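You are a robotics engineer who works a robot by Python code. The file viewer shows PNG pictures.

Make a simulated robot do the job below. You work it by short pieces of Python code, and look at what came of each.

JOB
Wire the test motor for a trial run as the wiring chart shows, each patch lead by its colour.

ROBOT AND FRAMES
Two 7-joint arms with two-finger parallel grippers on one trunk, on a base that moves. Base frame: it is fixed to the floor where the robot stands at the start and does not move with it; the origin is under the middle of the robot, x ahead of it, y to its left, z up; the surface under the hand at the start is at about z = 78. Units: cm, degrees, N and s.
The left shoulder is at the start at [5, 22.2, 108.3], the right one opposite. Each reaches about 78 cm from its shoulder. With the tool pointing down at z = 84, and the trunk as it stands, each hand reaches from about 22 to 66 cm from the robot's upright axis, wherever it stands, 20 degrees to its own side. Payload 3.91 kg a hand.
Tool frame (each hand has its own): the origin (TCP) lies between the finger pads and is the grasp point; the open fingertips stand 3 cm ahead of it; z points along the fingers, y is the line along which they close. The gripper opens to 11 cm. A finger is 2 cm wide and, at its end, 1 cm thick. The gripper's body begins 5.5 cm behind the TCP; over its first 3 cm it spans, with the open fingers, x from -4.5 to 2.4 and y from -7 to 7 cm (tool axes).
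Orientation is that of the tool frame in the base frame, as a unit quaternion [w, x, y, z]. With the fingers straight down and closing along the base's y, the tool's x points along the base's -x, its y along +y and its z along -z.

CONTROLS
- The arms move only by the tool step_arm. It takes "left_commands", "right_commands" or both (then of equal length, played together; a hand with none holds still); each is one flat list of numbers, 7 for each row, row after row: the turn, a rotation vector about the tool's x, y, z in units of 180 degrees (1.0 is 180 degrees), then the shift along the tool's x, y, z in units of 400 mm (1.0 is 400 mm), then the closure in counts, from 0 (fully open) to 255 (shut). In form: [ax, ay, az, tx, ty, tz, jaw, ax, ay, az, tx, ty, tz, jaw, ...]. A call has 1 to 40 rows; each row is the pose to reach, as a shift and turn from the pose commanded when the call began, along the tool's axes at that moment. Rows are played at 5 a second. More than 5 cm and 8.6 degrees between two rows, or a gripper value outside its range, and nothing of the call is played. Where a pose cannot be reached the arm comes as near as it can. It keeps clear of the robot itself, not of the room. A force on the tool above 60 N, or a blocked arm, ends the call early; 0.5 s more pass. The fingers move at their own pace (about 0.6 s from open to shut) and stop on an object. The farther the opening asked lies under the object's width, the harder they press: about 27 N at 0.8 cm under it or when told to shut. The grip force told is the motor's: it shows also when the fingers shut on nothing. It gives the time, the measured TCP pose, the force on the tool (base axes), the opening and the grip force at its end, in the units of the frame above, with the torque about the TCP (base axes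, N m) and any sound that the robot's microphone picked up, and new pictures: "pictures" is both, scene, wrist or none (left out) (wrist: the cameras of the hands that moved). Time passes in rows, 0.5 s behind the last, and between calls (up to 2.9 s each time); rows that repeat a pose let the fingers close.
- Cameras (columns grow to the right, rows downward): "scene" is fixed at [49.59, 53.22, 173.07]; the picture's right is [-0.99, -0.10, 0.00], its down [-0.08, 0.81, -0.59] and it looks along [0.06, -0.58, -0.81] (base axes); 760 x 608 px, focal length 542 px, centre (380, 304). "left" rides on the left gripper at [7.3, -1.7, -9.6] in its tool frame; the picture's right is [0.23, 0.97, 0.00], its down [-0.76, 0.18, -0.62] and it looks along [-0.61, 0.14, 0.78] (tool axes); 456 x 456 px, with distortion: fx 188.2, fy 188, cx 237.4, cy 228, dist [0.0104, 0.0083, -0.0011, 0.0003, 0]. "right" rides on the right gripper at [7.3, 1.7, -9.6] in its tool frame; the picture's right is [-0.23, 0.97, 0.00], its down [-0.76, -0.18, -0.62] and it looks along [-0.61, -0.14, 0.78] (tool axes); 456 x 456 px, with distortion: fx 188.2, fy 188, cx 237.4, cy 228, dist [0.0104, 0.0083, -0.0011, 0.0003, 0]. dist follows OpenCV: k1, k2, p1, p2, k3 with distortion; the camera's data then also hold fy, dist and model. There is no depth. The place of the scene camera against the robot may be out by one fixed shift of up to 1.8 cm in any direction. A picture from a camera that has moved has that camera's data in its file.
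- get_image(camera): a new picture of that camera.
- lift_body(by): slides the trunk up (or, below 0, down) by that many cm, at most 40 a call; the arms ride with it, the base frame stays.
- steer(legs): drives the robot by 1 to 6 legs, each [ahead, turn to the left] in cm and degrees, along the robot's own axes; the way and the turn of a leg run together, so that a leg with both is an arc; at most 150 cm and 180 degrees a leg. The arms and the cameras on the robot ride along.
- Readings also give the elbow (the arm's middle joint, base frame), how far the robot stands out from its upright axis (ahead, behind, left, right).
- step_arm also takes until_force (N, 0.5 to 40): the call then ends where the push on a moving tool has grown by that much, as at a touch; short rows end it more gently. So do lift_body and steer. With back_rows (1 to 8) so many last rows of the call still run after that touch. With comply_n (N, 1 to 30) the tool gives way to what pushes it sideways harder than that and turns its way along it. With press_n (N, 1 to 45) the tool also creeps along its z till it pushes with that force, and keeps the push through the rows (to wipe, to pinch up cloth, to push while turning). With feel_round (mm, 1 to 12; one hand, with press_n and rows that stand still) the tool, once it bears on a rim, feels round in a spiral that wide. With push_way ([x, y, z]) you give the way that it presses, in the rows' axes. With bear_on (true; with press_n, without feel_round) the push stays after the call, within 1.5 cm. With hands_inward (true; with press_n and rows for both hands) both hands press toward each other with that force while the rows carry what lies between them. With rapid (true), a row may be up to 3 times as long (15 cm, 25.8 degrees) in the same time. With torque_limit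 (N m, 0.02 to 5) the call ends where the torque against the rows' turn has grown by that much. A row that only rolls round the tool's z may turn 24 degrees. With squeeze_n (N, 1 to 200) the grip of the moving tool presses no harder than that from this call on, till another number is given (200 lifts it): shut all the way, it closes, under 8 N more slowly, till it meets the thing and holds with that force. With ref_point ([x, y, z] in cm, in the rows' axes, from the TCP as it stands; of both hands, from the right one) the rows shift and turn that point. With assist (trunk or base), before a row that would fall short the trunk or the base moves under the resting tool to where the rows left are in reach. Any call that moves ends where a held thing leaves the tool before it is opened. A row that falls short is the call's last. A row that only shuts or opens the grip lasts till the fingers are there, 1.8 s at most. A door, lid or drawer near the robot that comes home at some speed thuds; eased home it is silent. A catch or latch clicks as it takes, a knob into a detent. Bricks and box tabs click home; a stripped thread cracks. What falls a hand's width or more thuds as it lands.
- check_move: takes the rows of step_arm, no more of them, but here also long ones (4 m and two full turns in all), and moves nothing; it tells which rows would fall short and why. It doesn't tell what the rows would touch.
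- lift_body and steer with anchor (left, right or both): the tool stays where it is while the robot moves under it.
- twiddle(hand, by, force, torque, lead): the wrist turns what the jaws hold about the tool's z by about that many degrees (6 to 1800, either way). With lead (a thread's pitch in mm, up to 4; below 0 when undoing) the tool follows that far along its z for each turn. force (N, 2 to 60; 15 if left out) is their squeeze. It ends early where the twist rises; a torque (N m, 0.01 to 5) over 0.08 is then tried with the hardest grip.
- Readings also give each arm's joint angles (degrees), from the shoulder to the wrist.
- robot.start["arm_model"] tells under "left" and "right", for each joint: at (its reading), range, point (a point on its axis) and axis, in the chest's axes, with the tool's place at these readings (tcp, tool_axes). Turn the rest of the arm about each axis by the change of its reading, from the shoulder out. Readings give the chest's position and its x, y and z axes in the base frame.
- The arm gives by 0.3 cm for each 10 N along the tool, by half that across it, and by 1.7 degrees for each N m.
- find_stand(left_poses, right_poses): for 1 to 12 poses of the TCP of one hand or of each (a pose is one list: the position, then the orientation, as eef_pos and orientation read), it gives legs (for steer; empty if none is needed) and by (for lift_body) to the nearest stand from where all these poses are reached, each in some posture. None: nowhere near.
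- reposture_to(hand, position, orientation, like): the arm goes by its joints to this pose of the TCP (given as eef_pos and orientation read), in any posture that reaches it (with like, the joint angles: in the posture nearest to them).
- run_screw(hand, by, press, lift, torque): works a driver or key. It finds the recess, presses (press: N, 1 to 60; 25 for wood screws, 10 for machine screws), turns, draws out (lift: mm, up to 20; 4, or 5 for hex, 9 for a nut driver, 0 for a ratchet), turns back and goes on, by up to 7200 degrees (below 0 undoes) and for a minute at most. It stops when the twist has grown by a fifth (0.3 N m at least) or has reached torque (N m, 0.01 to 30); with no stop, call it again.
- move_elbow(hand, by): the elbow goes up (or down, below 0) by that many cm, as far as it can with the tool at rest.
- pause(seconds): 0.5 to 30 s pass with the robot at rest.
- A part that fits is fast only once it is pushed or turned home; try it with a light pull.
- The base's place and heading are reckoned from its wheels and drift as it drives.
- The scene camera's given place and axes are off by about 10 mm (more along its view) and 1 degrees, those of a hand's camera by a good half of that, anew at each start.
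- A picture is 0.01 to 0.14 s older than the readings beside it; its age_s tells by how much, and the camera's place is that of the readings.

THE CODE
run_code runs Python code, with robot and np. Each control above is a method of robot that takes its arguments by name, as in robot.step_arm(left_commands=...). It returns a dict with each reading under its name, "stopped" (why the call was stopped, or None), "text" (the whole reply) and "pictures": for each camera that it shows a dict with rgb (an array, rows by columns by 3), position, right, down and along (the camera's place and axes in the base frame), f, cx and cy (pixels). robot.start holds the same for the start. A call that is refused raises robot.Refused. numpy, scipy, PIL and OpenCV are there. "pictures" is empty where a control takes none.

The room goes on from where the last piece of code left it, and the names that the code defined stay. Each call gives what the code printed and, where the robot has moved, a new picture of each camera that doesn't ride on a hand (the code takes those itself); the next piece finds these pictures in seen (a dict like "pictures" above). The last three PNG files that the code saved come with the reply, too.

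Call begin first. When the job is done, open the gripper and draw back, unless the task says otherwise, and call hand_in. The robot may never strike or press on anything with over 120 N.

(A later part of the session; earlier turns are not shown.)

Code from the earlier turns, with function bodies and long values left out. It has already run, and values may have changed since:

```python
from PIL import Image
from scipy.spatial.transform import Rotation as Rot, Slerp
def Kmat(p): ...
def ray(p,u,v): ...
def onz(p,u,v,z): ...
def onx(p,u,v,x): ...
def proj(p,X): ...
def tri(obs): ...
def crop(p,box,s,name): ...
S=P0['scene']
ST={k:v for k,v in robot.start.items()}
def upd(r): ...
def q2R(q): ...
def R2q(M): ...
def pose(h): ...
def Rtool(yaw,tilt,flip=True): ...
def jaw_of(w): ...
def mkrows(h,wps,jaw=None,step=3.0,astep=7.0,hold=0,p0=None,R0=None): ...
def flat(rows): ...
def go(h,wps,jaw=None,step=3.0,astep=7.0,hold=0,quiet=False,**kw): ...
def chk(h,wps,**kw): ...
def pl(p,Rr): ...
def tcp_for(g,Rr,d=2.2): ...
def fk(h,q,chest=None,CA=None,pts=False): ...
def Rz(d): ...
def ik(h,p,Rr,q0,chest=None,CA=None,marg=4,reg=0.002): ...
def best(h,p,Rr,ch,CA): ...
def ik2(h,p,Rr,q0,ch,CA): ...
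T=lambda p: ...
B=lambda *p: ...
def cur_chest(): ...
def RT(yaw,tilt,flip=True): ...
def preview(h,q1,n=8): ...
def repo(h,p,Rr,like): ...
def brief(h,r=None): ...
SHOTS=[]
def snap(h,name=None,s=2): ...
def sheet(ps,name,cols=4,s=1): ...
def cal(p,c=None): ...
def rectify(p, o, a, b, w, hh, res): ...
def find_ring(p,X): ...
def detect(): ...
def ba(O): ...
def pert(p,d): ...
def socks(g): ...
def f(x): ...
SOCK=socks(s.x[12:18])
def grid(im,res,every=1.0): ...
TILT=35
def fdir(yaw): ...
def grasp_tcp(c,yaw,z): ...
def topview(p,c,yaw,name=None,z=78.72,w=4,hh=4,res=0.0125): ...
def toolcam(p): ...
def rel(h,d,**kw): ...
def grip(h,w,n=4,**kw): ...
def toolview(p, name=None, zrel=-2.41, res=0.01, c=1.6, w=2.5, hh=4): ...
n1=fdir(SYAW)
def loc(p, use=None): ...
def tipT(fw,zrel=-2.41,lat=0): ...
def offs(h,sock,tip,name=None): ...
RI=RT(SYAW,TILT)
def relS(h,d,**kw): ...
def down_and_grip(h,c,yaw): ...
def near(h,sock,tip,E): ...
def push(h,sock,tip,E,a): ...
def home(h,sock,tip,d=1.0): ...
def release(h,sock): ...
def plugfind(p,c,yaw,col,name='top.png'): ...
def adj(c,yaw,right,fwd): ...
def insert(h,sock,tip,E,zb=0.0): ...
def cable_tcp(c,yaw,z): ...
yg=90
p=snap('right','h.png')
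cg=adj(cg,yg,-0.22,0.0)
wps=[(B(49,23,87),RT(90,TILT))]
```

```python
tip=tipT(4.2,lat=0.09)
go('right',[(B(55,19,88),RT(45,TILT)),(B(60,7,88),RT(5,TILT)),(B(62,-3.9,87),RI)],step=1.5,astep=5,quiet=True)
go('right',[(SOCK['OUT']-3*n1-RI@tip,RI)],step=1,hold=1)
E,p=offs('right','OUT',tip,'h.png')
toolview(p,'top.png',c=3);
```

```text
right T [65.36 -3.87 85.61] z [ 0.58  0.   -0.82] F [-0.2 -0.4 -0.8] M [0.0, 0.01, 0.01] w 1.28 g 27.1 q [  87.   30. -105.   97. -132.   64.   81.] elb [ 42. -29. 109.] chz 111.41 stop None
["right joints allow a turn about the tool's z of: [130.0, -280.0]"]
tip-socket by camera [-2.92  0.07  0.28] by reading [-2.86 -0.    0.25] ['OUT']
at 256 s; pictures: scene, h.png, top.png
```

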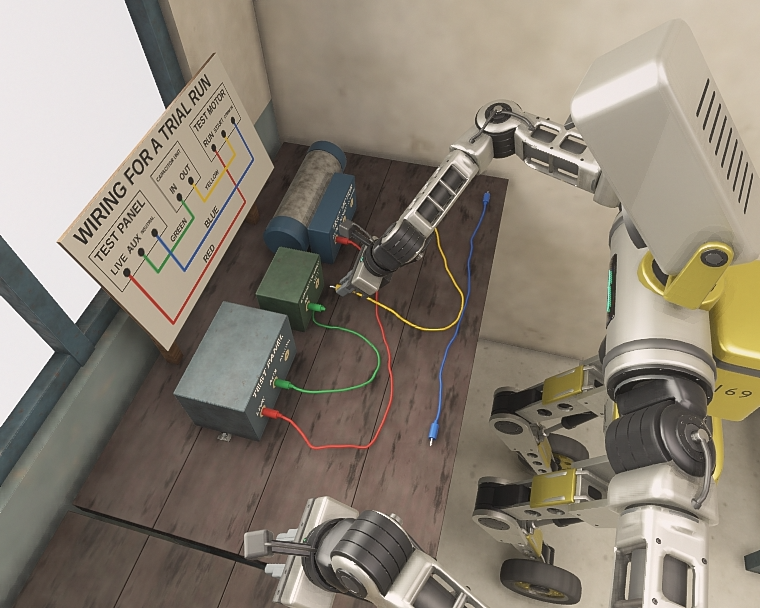

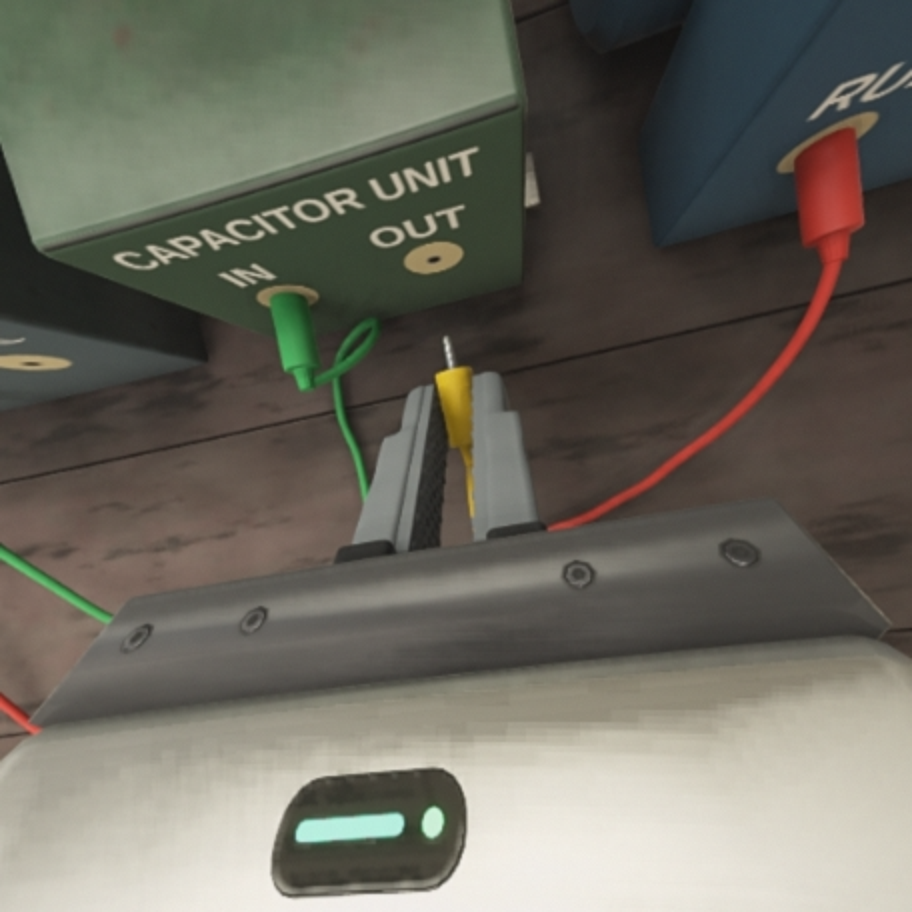

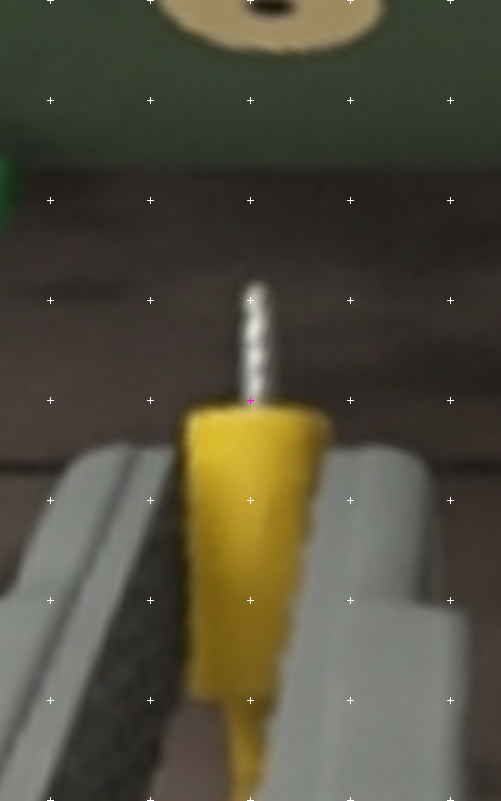

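```python
tip=tipT(4.2,lat=0.08)
heard=insert('right','OUT',tip,E,0.10)
```

```text
tip-socket by camera [-0.93  0.03 -0.08] by reading [-0.97  0.   -0.15] ['OUT']
right T [68.24 -3.99 85.34] z [ 0.57  0.   -0.82] F [-1.4  0.4  0.1] M [-0.02, 0.02, -0.01] w 1.28 g 27.1 q [  86.   27. -105.   88. -129.   60.   76.] elb [ 43. -27. 109.] chz 111.76 stop stopped in row 13 (right hand): the force on the tool changed by as much as was asked; the commanded pose now lies on the row's line, as far along as the tool got
tip-socket by camera [-0.07 -0.11  0.02] by reading [-0.01 -0.15 -0.06] []
right T [68.24 -4.   85.34] z [ 0.57  0.   -0.82] F [-1.3 -0.7  0.1] M [0.0, 0.03, -0.03] w 1.28 g 26.9 q [  86.   27. -105.   88. -129.   60.   76.] elb [ 43. -27. 109.] chz 111.76 stop None
at 262 s; pictures: scene, top.png
```

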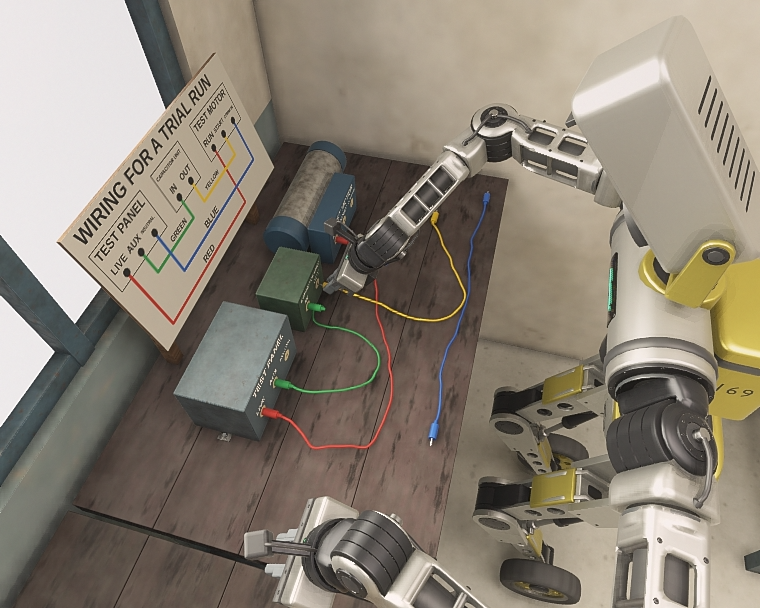

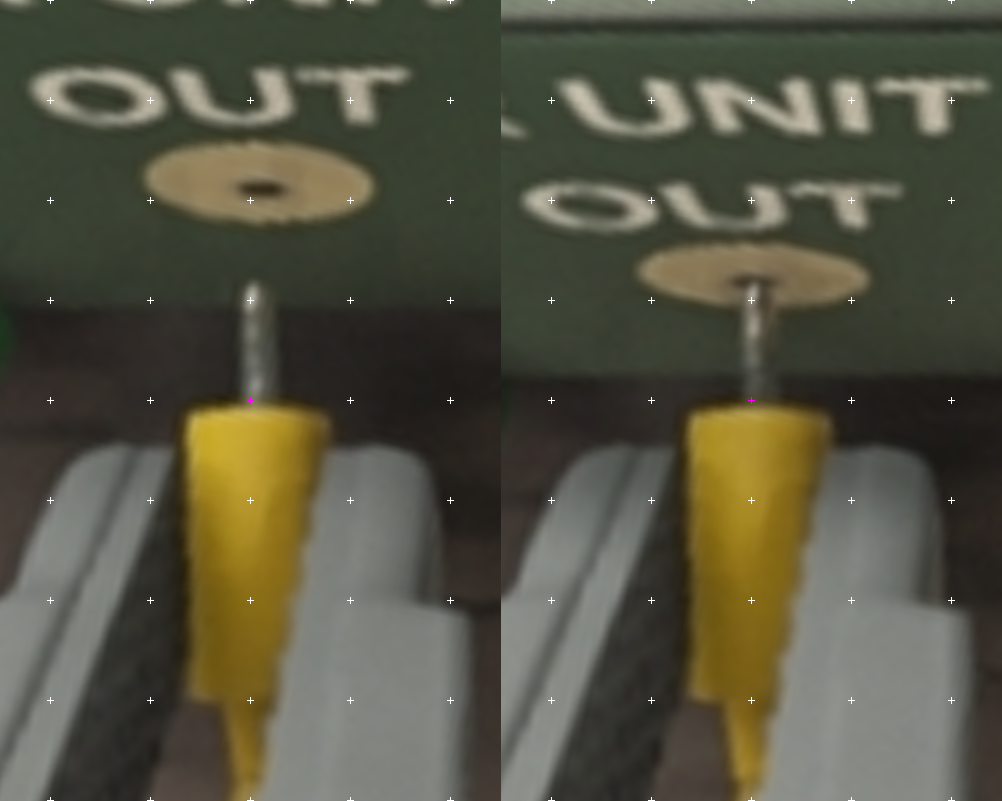

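```python
def retry(h,sock,tip,dy,dz):
    relS(h,(-0.4,0,0.0),step=0.2,quiet=True)
    relS(h,(0,dy,dz),quiet=True,hold=2); brief(h)
    E,p=offs(h,sock,tip); ims=[toolview(p,c=3)]
    relS(h,(1.65,0,0),step=0.07,until_force=6,quiet=True); brief(h)
    E,p=offs(h,sock,tip); ims.append(toolview(p,c=3)); heard=None
    if E[0]>0.5:
        im,heard=home(h,sock,tip); ims.append(im)
    else:
        upd(robot.pause(seconds=1)); brief(h)
    Image.fromarray(np.hstack(ims)).save('top.png'); return heard
retry('right','OUT',tip,0.06,0.17)
```

```text
right T [67.76 -3.92 85.35] z [ 0.57  0.   -0.82] F [-0.2  0.3  0.4] M [-0.03, 0.0, 0.03] w 1.28 g 26.9 q [  86.   27. -105.   90. -129.   61.   77.] elb [ 43. -27. 110.] chz 111.76 stop None
tip-socket by camera [-0.45 -0.12  0.07] by reading [-0.49 -0.08 -0.05] []
right T [69.   -3.92 85.51] z [ 0.57  0.   -0.82] F [-0.3  0.5 -0.2] M [-0.01, 0.0, -0.04] w 1.28 g 27.0 q [  86.   26. -104.   86. -127.   60.   74.] elb [ 43. -27. 109.] chz 111.76 stop stopped in row 22 (right hand): the force on the tool changed by as much as was asked; the commanded pose now lies on the row's line, as far along as the tool got
tip-socket by camera [0.78 0.15 0.16] by reading [ 0.75 -0.08  0.1 ] []
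right T [69.63 -3.91 85.4 ] z [ 0.57 -0.   -0.82] F [-9.3 -2.3  1.1] M [-0.02, 0.17, -0.06] w 1.28 g 26.9 q [  86.   25. -104.   84. -127.   59.   73.] elb [ 43. -27. 109.] chz 111.81 stop None
['heard: snap']
tip-socket by camera [1.42 0.08 0.24] by reading [ 1.38 -0.08 -0.01] []
at 272 s; pictures: scene, h.png, top.png
```

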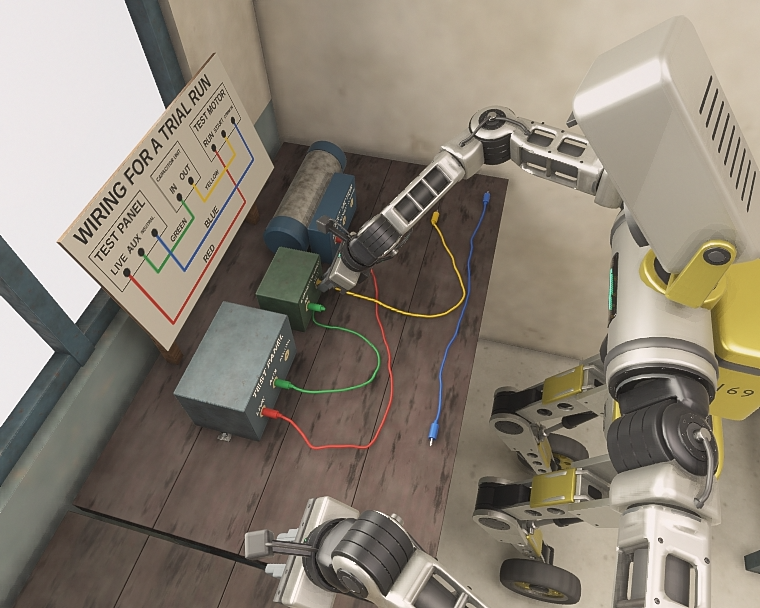

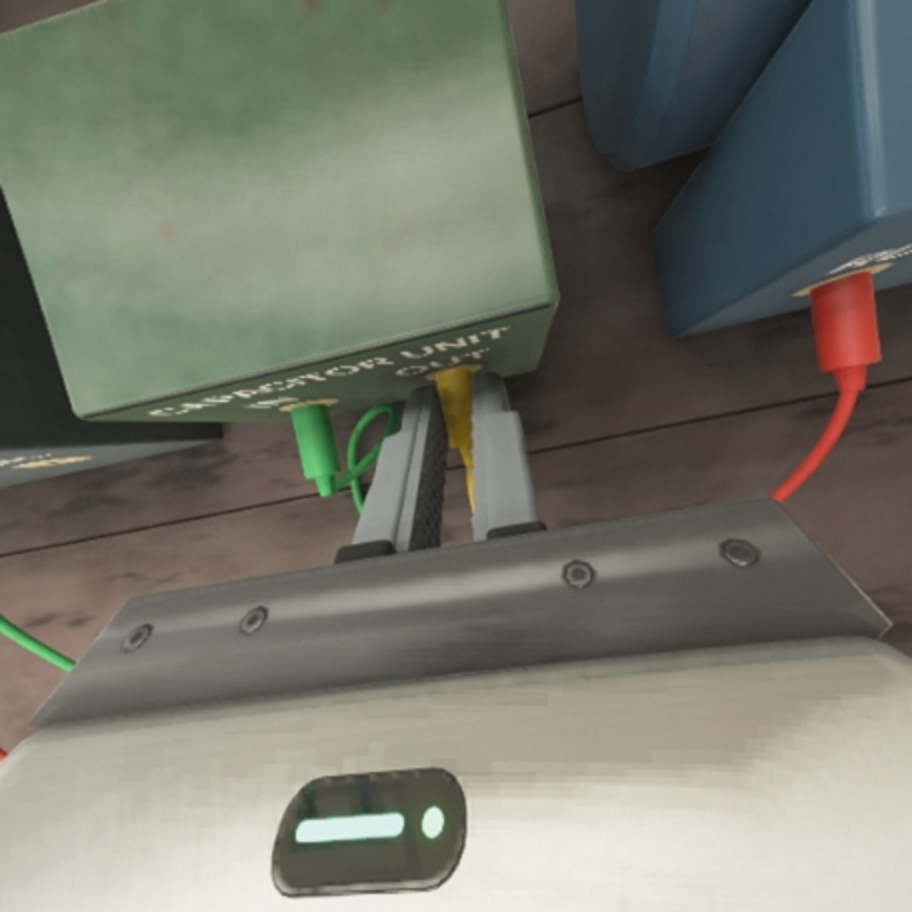

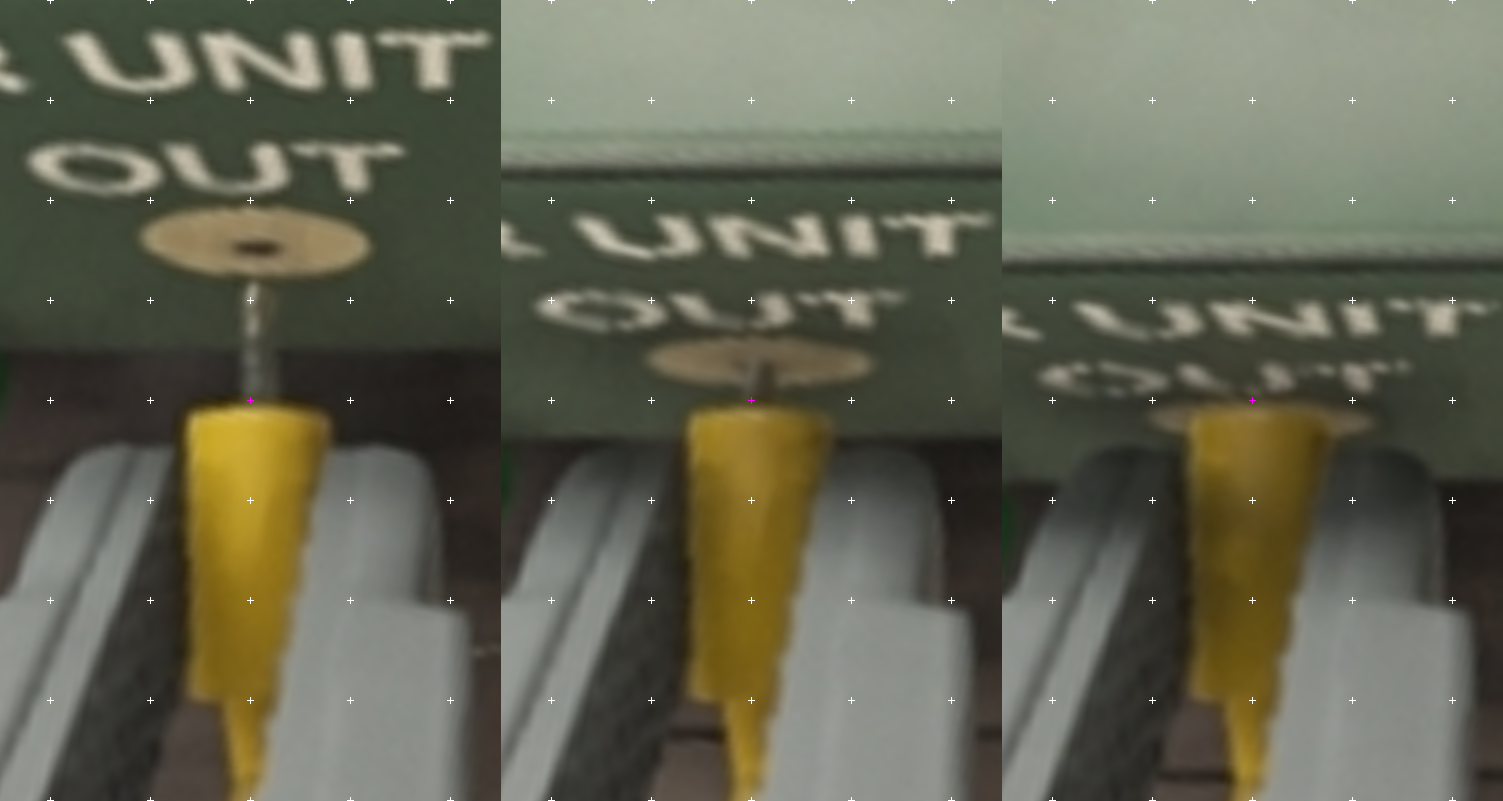

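```python
release('right','OUT'); crop(SHOTS[-1],(0,0,456,456),2,'l.png')
off=np.array([58.3,-28.7])-T(onz(S,410,227,78.7))[:2]; print(off)
cg=T(onz(S,435,217,78.7))[:2]+off; d=T(onz(S,434,211,78.7))-T(onz(S,445,245,78.7)); yg=np.degrees(np.arctan2(d[1],d[0])); print(cg,yg)
wps=[(B(58,-15,91),RT(-35,TILT)),(grasp_tcp(cg,yg,87),RT(yg,TILT))]
chk('right',wps)
go('right',wps[:1],jaw=jaw_of(3.4))
```

```text
right T [69.61 -3.91 85.36] z [ 0.57  0.   -0.82] F [ 0.6  0.2 -0.1] M [-0.01, 0.01, -0.04] w 1.28 g 27.2 q [  86.   26. -104.   85. -128.   59.   74.] elb [ 43. -27. 109.] chz 111.66 stop None
pull 2.5
right T [69.6  -3.92 85.36] z [ 0.58  0.   -0.82] F [2.5 1.  0. ] M [0.03, -0.06, 0.04] w 1.28 g 26.9 q [  86.   26. -104.   85. -128.   59.   74.] elb [ 43. -27. 109.] chz 111.66 stop None
right T [63.   -4.12 90.92] z [ 0.58  0.   -0.82] F [1.  0.2 0.5] M [-0.01, -0.01, 0.01] w 2.97 g 0.0 q [  91.   34. -102.  106. -127.   71.   81.] elb [ 41. -31. 112.] chz 111.66 stop None
[1.02 0.14]
[ 53.23 -33.59] -64.75832995791352
13 every row is in reach
right T [ 57.99 -14.89  91.05] z [ 0.47 -0.33 -0.82] F [-0.1  0.1 -0.1] M [-0.01, 0.03, 0.0] w 3.37 g 0.1 q [  90.   44. -100.  115. -128.   92.  108.] elb [ 38. -35. 111.] chz 111.66 stop None
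["right joints allow a turn about the tool's z of: [90.0, -300.0]"]
at 279 s; pictures: scene, h.png, top.png, l.png
```

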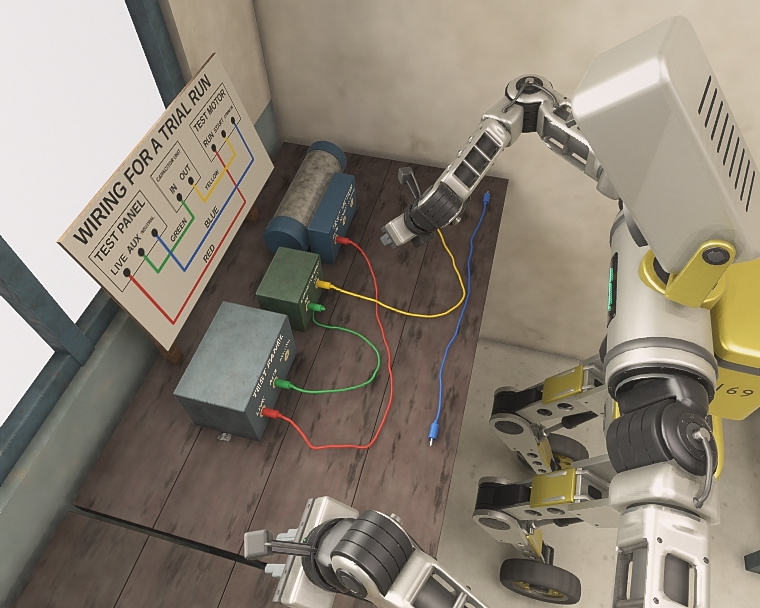

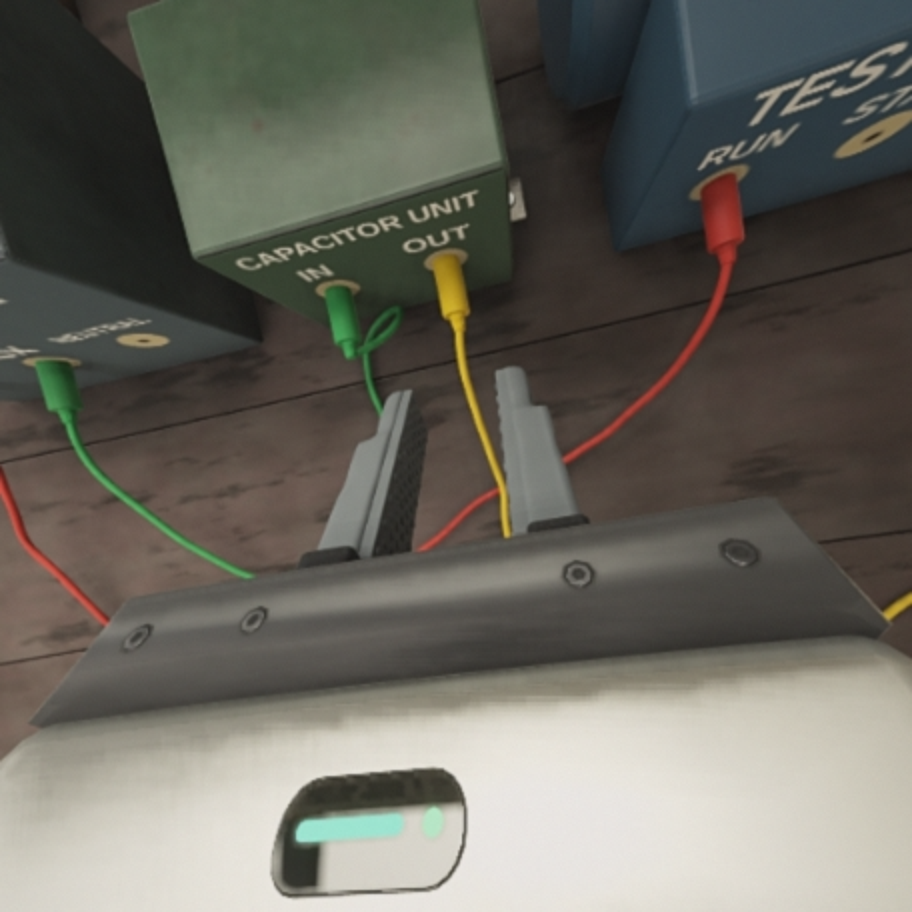

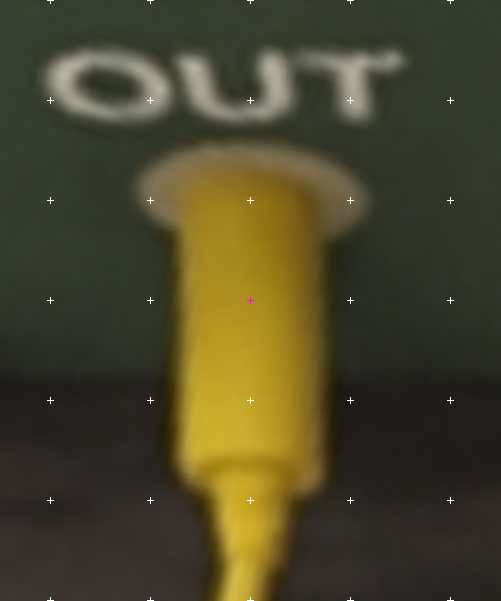

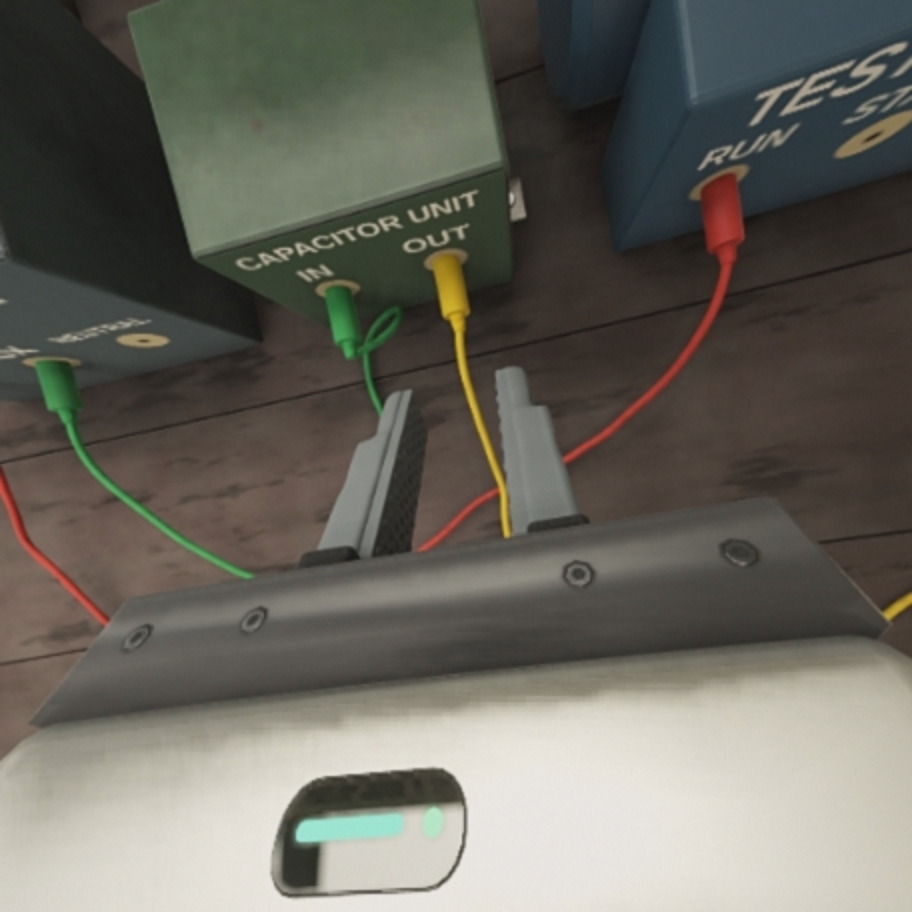

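```python
def guarded(p1,R1,n=4,lim=-41.0,**kw):
    p0,R0=pose('right'); dr=Rot.from_matrix(R0.T@R1).as_rotvec()
    for i in range(1,n+1):
        go('right',[(p0+(p1-p0)*i/n,R0@Rot.from_rotvec(dr*i/n).as_matrix())],quiet=True,**kw)
        e=T(ST['right_elbow']); print('elbow',e.round(1),ST['stands out'][3],ST['stopped'])
        if ST['stopped'] or (e[1]<lim and i<n): brief('right'); return False
    brief('right'); return True
if guarded(*wps[1]):
    cg,yg=plugfind(snap('right','h.png'),cg,yg,'yellow')
```

```text
elbow [ 35.9 -37.2 110.8] 50.1 None
elbow [ 33.5 -39.3 110.2] 52.3 None
elbow [ 30.7 -40.6 109.7] 54.2 None
elbow [ 28.5 -42.2 109.5] 55.5 None
right T [ 52.48 -32.11  86.95] z [ 0.24 -0.52 -0.82] F [-0.2  0.4 -0.2] M [0.04, 0.02, -0.01] w 3.37 g 0.0 q [  83.   68. -100.  116. -131.   92.  118.] elb [ 28. -42. 109.] chz 111.66 stop None
plug [ 53.32 -33.27] -89.8 area 5.91
at 283 s; pictures: scene, h.png, top.png
```

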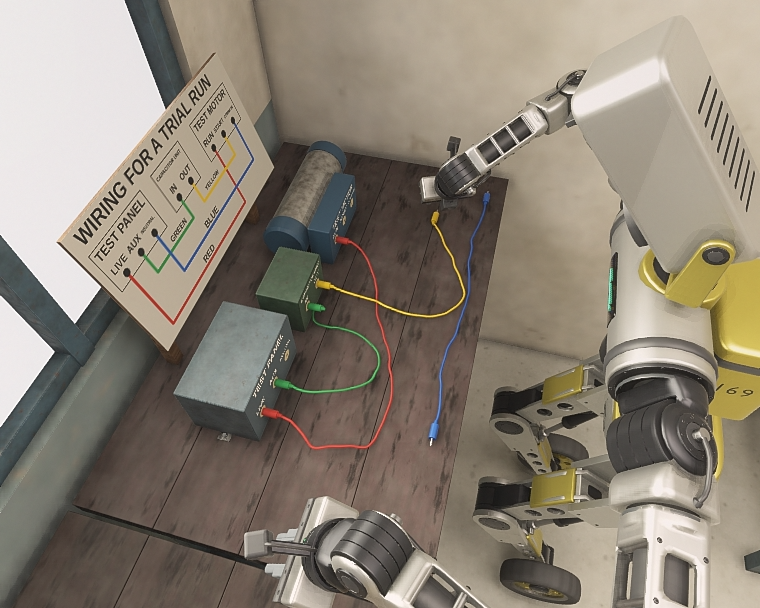

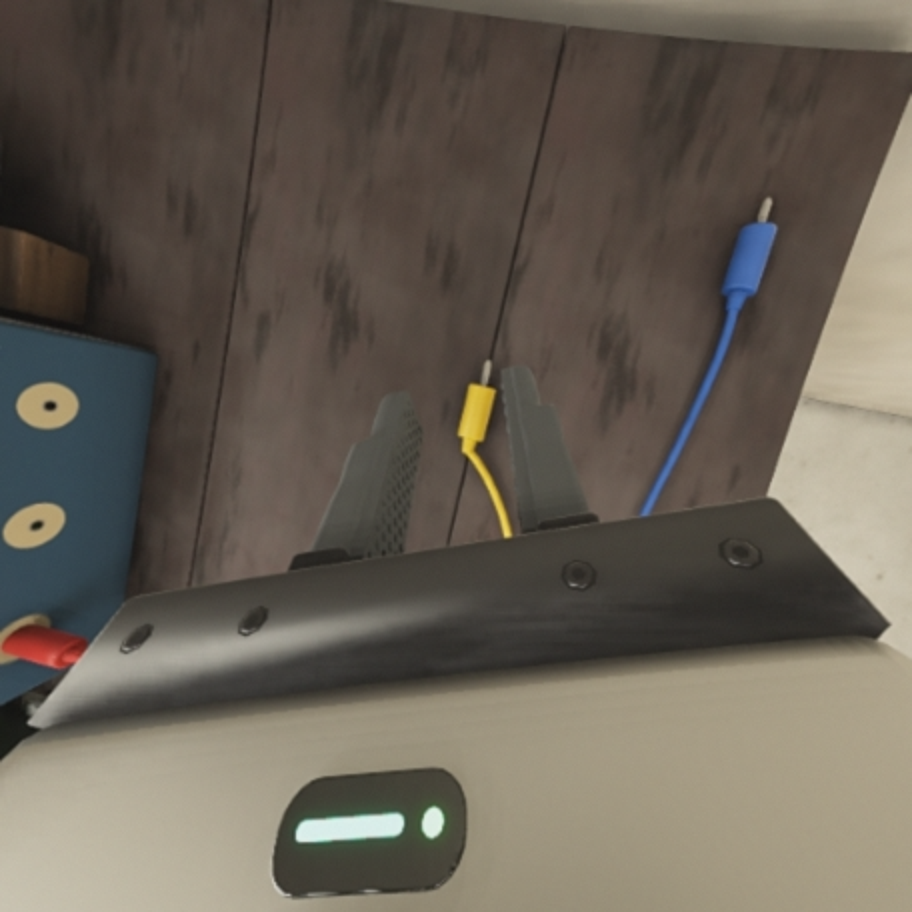

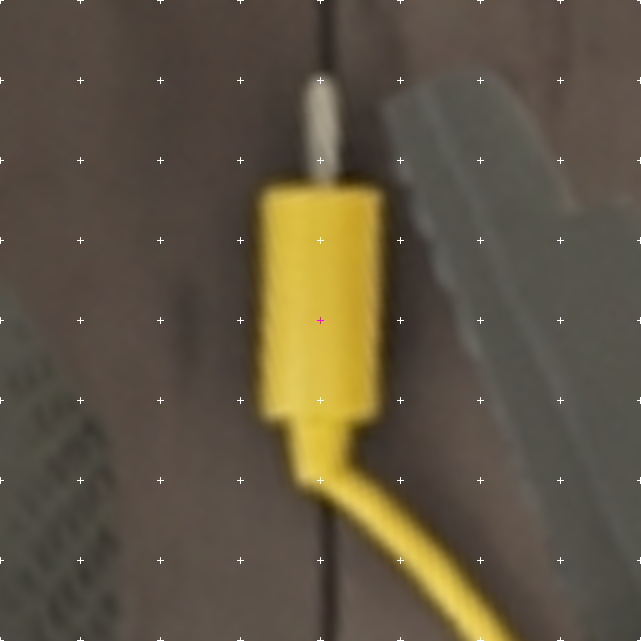

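```python
cg=adj(cg,yg,-0.05,0.05); yg=-89
chk('right',[(grasp_tcp(cg,yg,84),RT(yg,TILT)),(grasp_tcp(cg,yg,80.8),None)])
guarded(grasp_tcp(cg,yg,84),RT(yg,TILT),n=2,lim=-43)
down_and_grip('right',cg,yg)
```

```text
6 every row is in reach
elbow [ 30.7 -40.6 108.4] 54.1 None
elbow [ 32.8 -39.4 107.9] 52.7 None
right T [ 53.38 -31.73  83.92] z [ 0.   -0.58 -0.82] F [ 0.9 -0.6  0. ] M [0.0, 0.02, 0.02] w 3.37 g 0.1 q [  78.   57.  -98.  102. -124.  100.  137.] elb [ 33. -39. 108.] chz 111.67 stop None
right T [ 53.23 -31.85  80.95] z [ 0.01 -0.57 -0.82] F [-0.8 -0.2  0.1] M [-0.01, -0.01, 0.0] w 3.37 g 0.1 q [  74.   56.  -98.  100. -127.   96.  138.] elb [ 33. -39. 107.] chz 111.66 stop stopped in row 11 (right hand): the force on the tool changed by as much as was asked; the commanded pose now lies on the row's line, as far along as the tool got
right T [ 53.19 -31.8   81.21] z [ 0.01 -0.57 -0.82] F [ 0.1  0.4 -0.2] M [0.02, -0.01, 0.01] w 1.25 g 27.9 q [  75.   56.  -98.  100. -127.   97.  138.] elb [ 33. -39. 107.] chz 111.66 stop None
right T [ 53.22 -31.72  83.13] z [ 0.01 -0.57 -0.82] F [-0.6 -0.6  0. ] M [0.02, 0.0, 0.01] w 1.25 g 26.7 q [  76.   57.  -97.  102. -125.   99.  137.] elb [ 33. -39. 107.] chz 111.66 stop None
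at 292 s; pictures: scene, h.png, top.png
```

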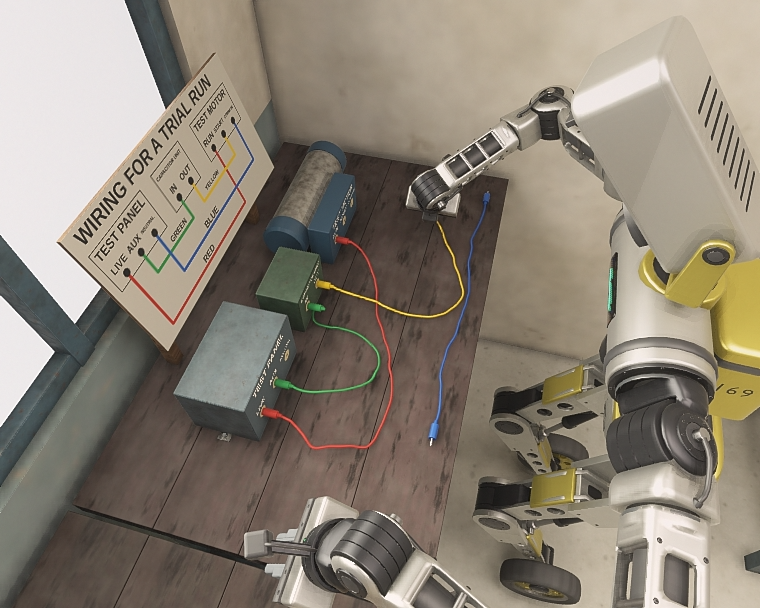

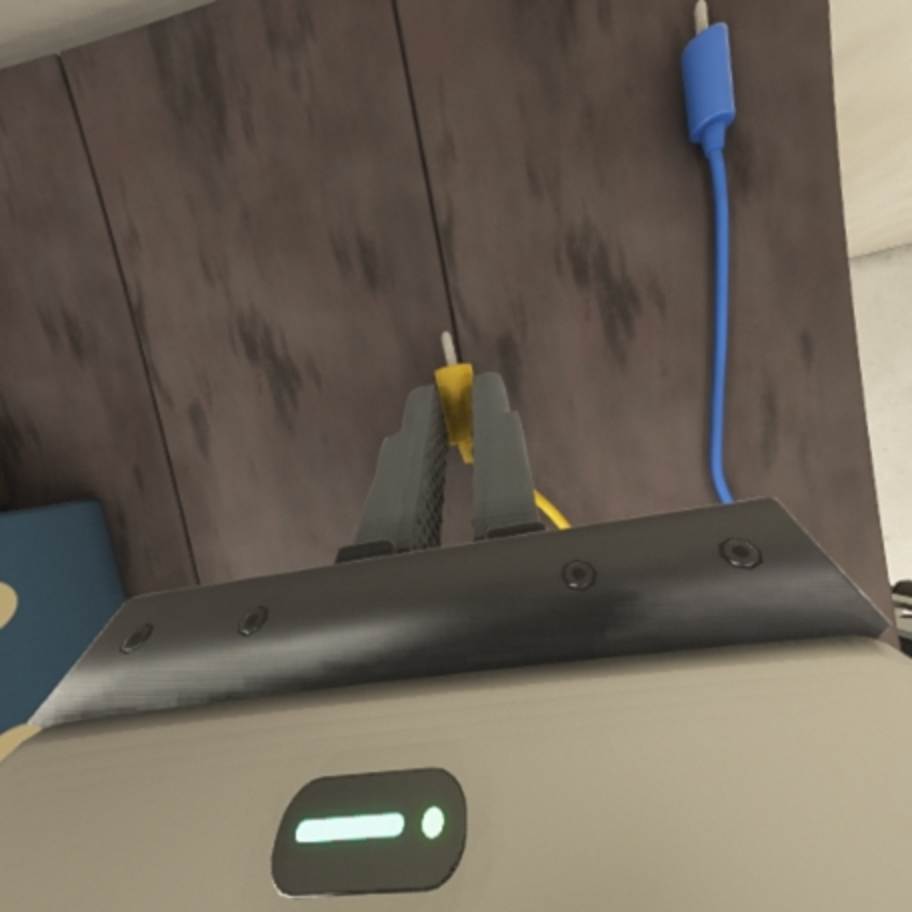

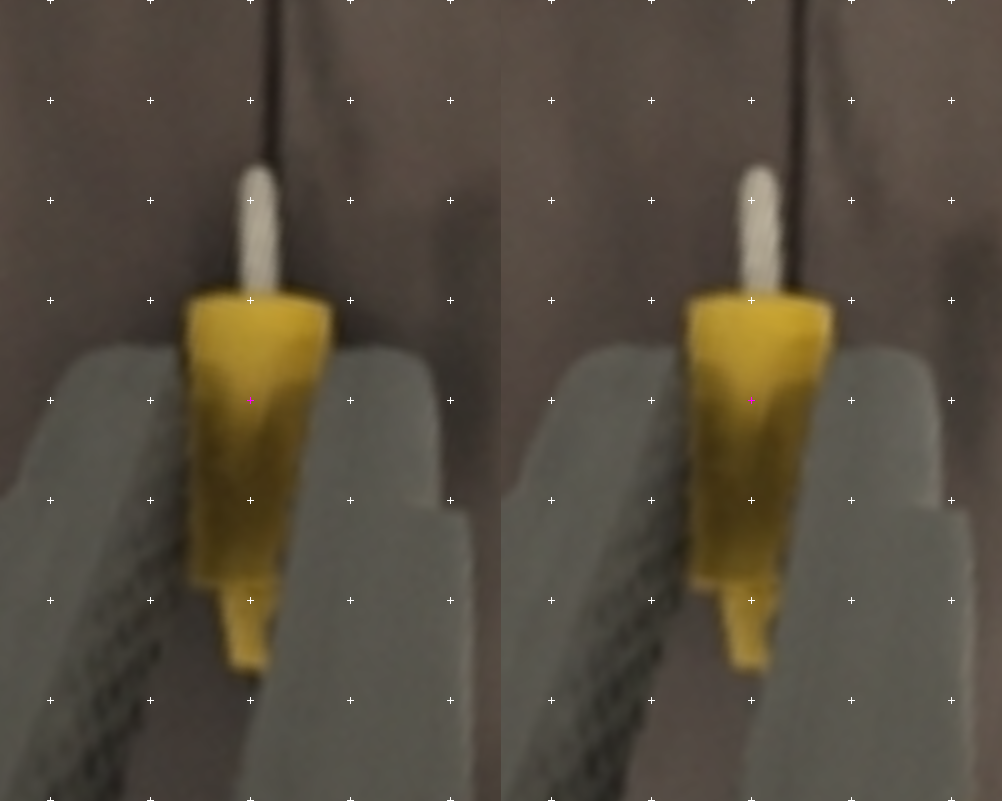

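```python
tip=tipT(4.35,lat=0.08)
ok=guarded(B(61,-26,85.5),RT(-55,TILT),n=2,lim=-42.5,step=1.5,astep=5) and guarded(SOCK['START']-3*n1-RI@tip+[0,0,0.08],RI,n=3,lim=-42.5,step=1.5,astep=5)
relS('right',(0,0,0),hold=1,quiet=True)
E,p=offs('right','START',tip,'h.png')
toolview(p,'top.png',c=3);
```

```text
elbow [ 34.4 -38.4 107.5] 51.5 None
elbow [ 35.2 -37.3 108.2] 50.7 None
right T [ 60.91 -25.96  85.6 ] z [ 0.33 -0.47 -0.82] F [ 0.2 -0.4 -0.3] M [-0.01, 0.02, 0.0] w 1.27 g 27.0 q [  81.   51.  -98.  100. -132.   88.  110.] elb [ 35. -37. 108.] chz 111.66 stop None
elbow [ 34.3 -38.7 108.8] 51.9 None
elbow [ 33.2 -39.7 108.9] 52.8 None
elbow [ 32.4 -39.5 109.2] 53.2 None
right T [ 65.39 -22.94  85.5 ] z [ 0.58  0.01 -0.82] F [ 0.3 -0.4 -0.1] M [0.01, -0.01, 0.01] w 1.27 g 26.6 q [  84.   59. -101.   99. -125.   50.   55.] elb [ 32. -40. 109.] chz 111.31 stop None
tip-socket by camera [-2.97 -0.01  0.13] by reading [-2.86 -0.09  0.08] ['START', 'COMMON']
at 299 s; pictures: scene, h.png, top.png
```

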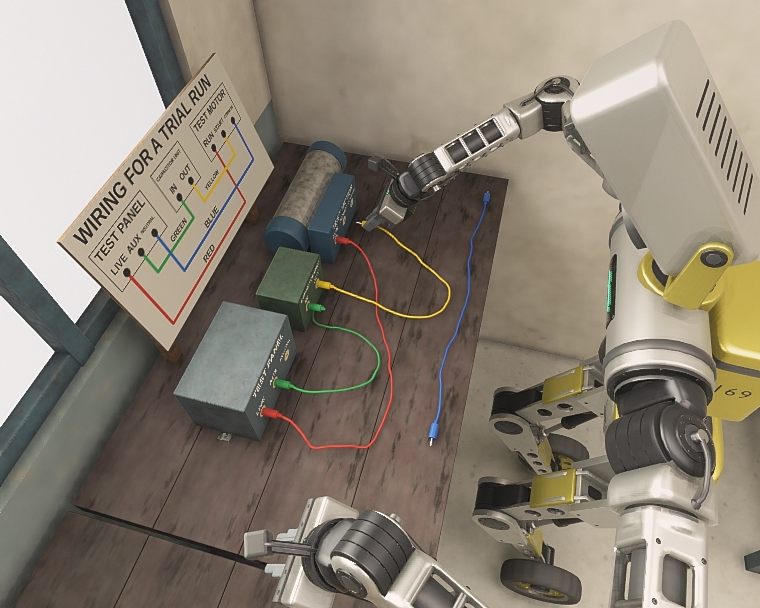

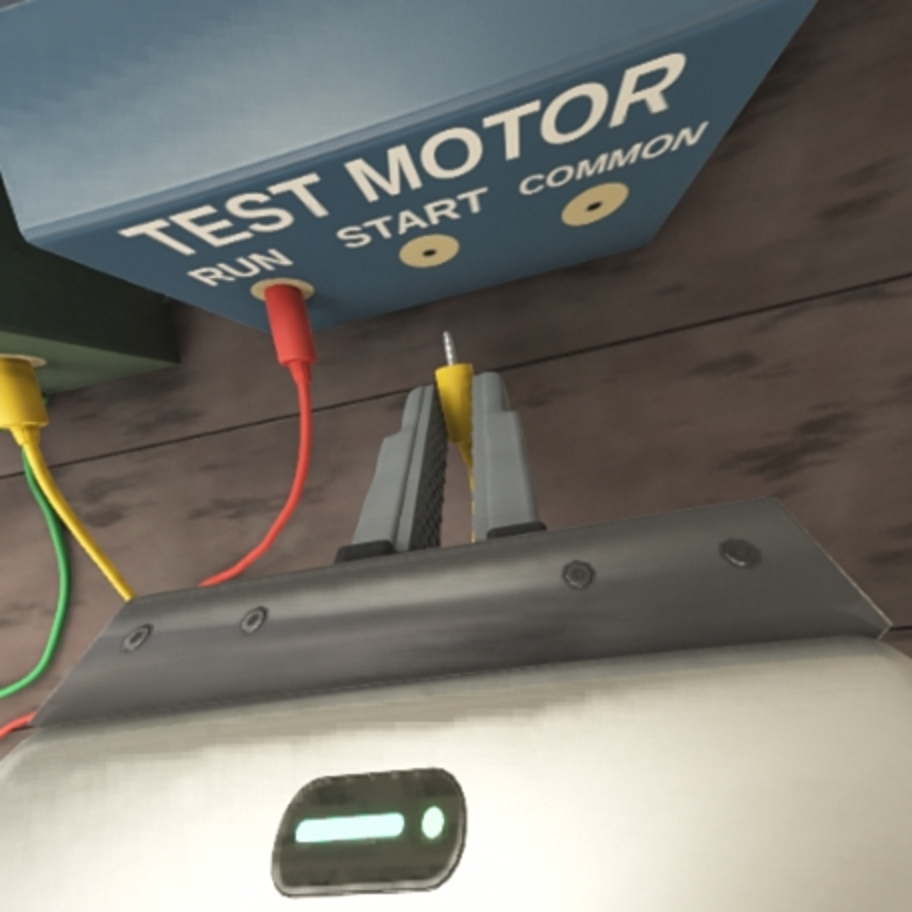

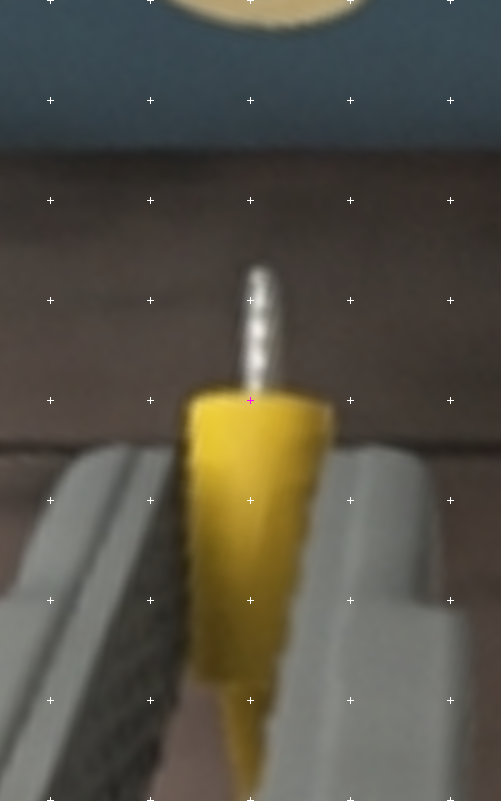

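```python
tip=tipT(4.35,lat=0.10)
E,p=offs('right','START',tip)
heard=insert('right','START',tip,E,0.10)
```

```text
tip-socket by camera [-2.97 -0.03  0.13] by reading [-2.86 -0.11  0.08] ['START', 'COMMON']
tip-socket by camera [-0.83  0.01  0.15] by reading [-0.78  0.02 -0.  ] ['START', 'COMMON']
right T [ 69.18 -22.9   85.42] z [ 0.57  0.01 -0.82] F [-1.3  0.4 -0.9] M [0.02, 0.07, -0.01] w 1.27 g 27.5 q [  84.   53. -100.   89. -120.   49.   49.] elb [ 35. -38. 109.] chz 111.31 stop stopped in row 24 (right hand): the force on the tool changed by as much as was asked; the commanded pose now lies on the row's line, as far along as the tool got
tip-socket by camera [0.85 0.02 0.12] by reading [ 0.93 -0.03  0.02] ['COMMON']
right T [ 69.78 -22.86  85.49] z [ 0.56  0.01 -0.83] F [-12.1   0.8   2.1] M [0.04, 0.18, 0.02] w 1.27 g 26.5 q [  84.   51. -100.   86. -118.   49.   47.] elb [ 35. -38. 109.] chz 111.29 stop None
['heard: snap']
tip-socket by camera [1.4  0.13 0.05] by reading [1.51 0.01 0.04] []
at 309 s; pictures: scene, h.png, top.png
```

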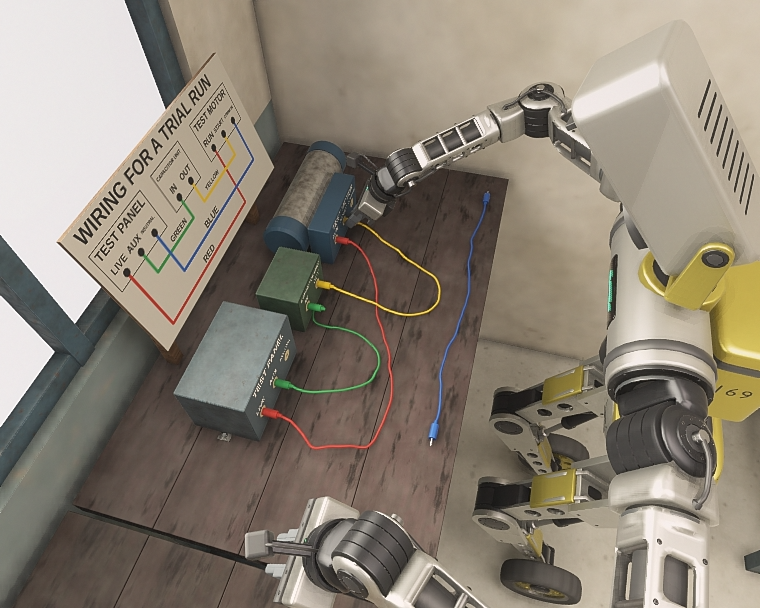

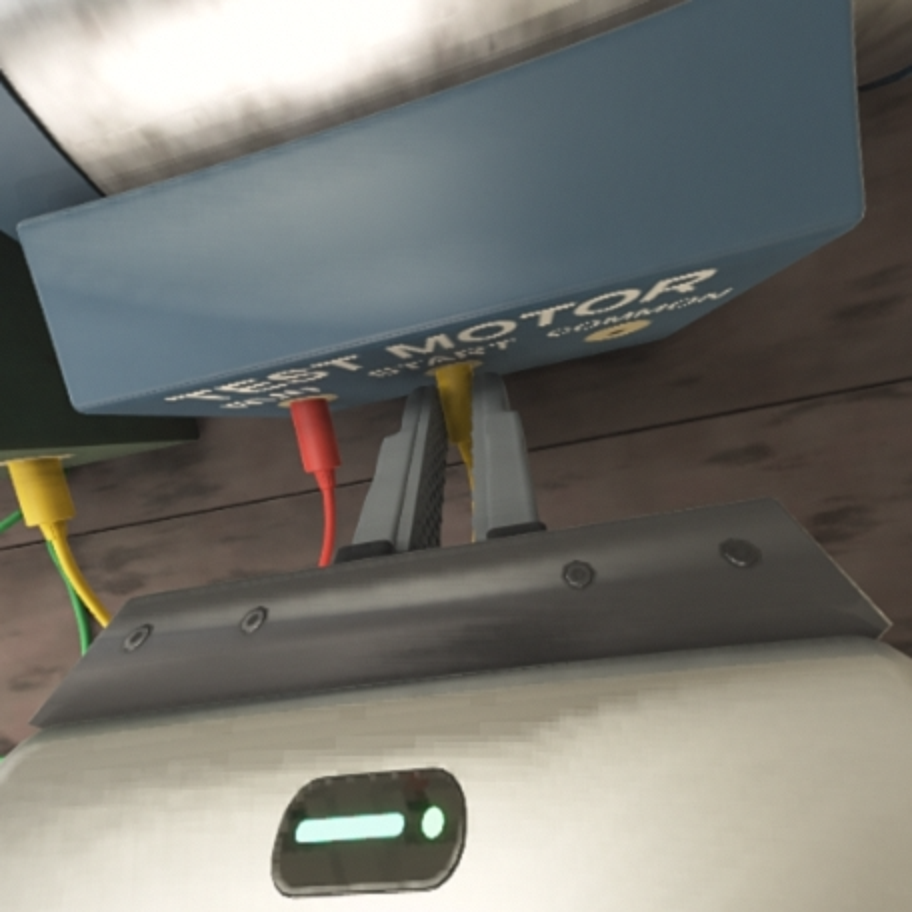

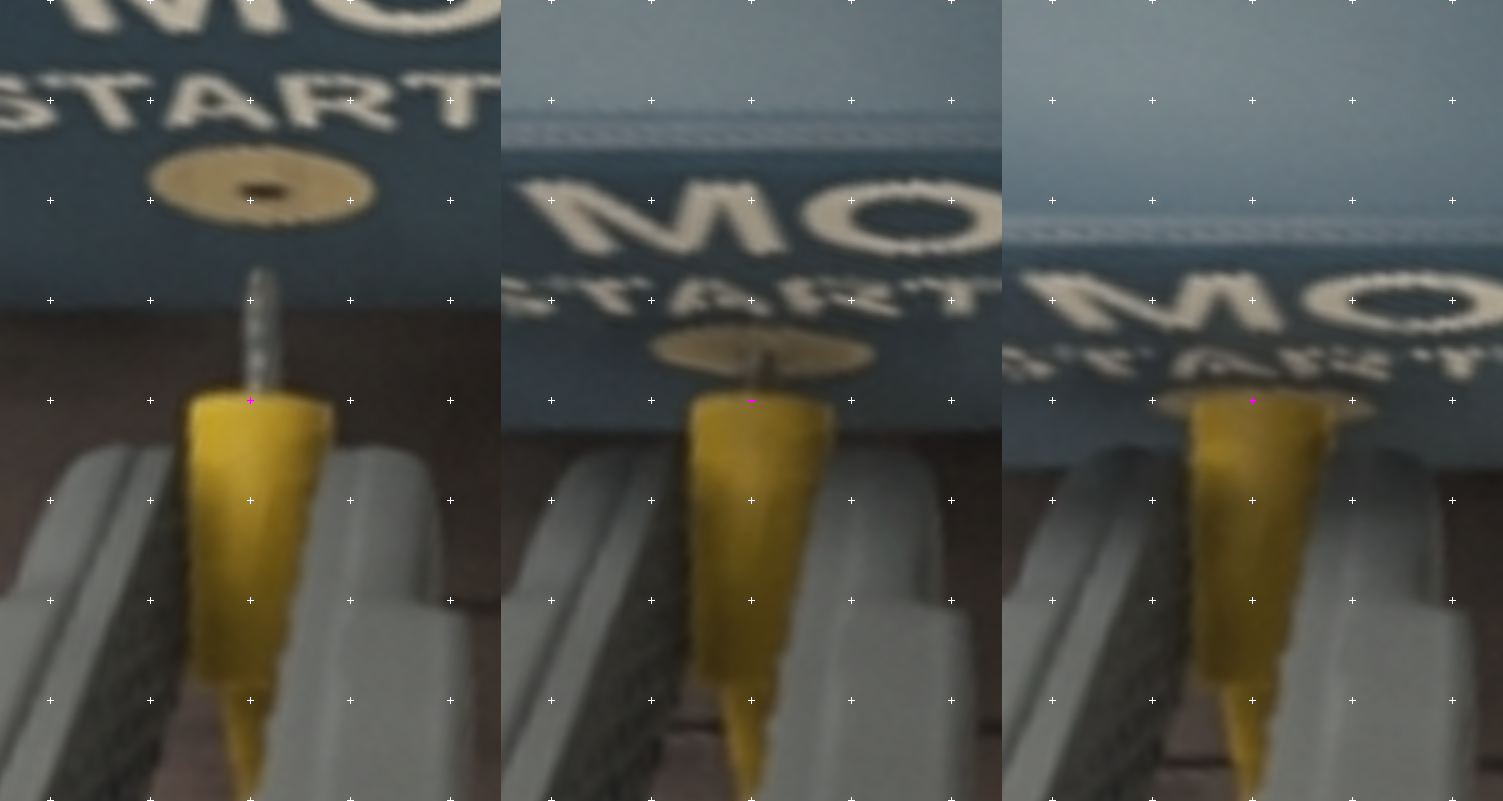

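```python
release('right','START')
cg=(42.0,20.3); yg=92
wps=[(B(55,0,92),RT(20,TILT)),(grasp_tcp(cg,yg,86),RT(yg,TILT))]
chk('right',wps+[(grasp_tcp(cg,yg,80.8),None),(B(45,20,87),None),(B(52,32,87),None),(B(58,22,88),RT(30,TILT)),(B(65,14,85.4),RI),(B(70,14,85.4),RI)],step=10,astep=20);
```

```text
right T [ 69.76 -22.85  85.45] z [ 0.57  0.01 -0.82] F [0.2 0.3 0. ] M [0.02, 0.04, 0.0] w 1.27 g 26.8 q [  83.   52. -100.   87. -120.   48.   48.] elb [ 35. -38. 109.] chz 111.24 stop None
pull 2.9
right T [ 69.75 -22.85  85.44] z [ 0.57  0.01 -0.82] F [2.9 0.7 1.9] M [0.01, -0.04, 0.06] w 1.27 g 26.6 q [  83.   52. -100.   87. -120.   48.   48.] elb [ 35. -38. 109.] chz 111.24 stop None
right T [ 63.04 -23.04  91.02] z [ 0.57  0.01 -0.82] F [-0.2 -0.5 -0.2] M [0.01, 0.01, 0.0] w 2.96 g 0.0 q [  88.   64.  -97.  108. -121.   58.   53.] elb [ 30. -41. 111.] chz 111.24 stop None
18 every row is in reach
at 315 s; pictures: scene, h.png, top.png
```

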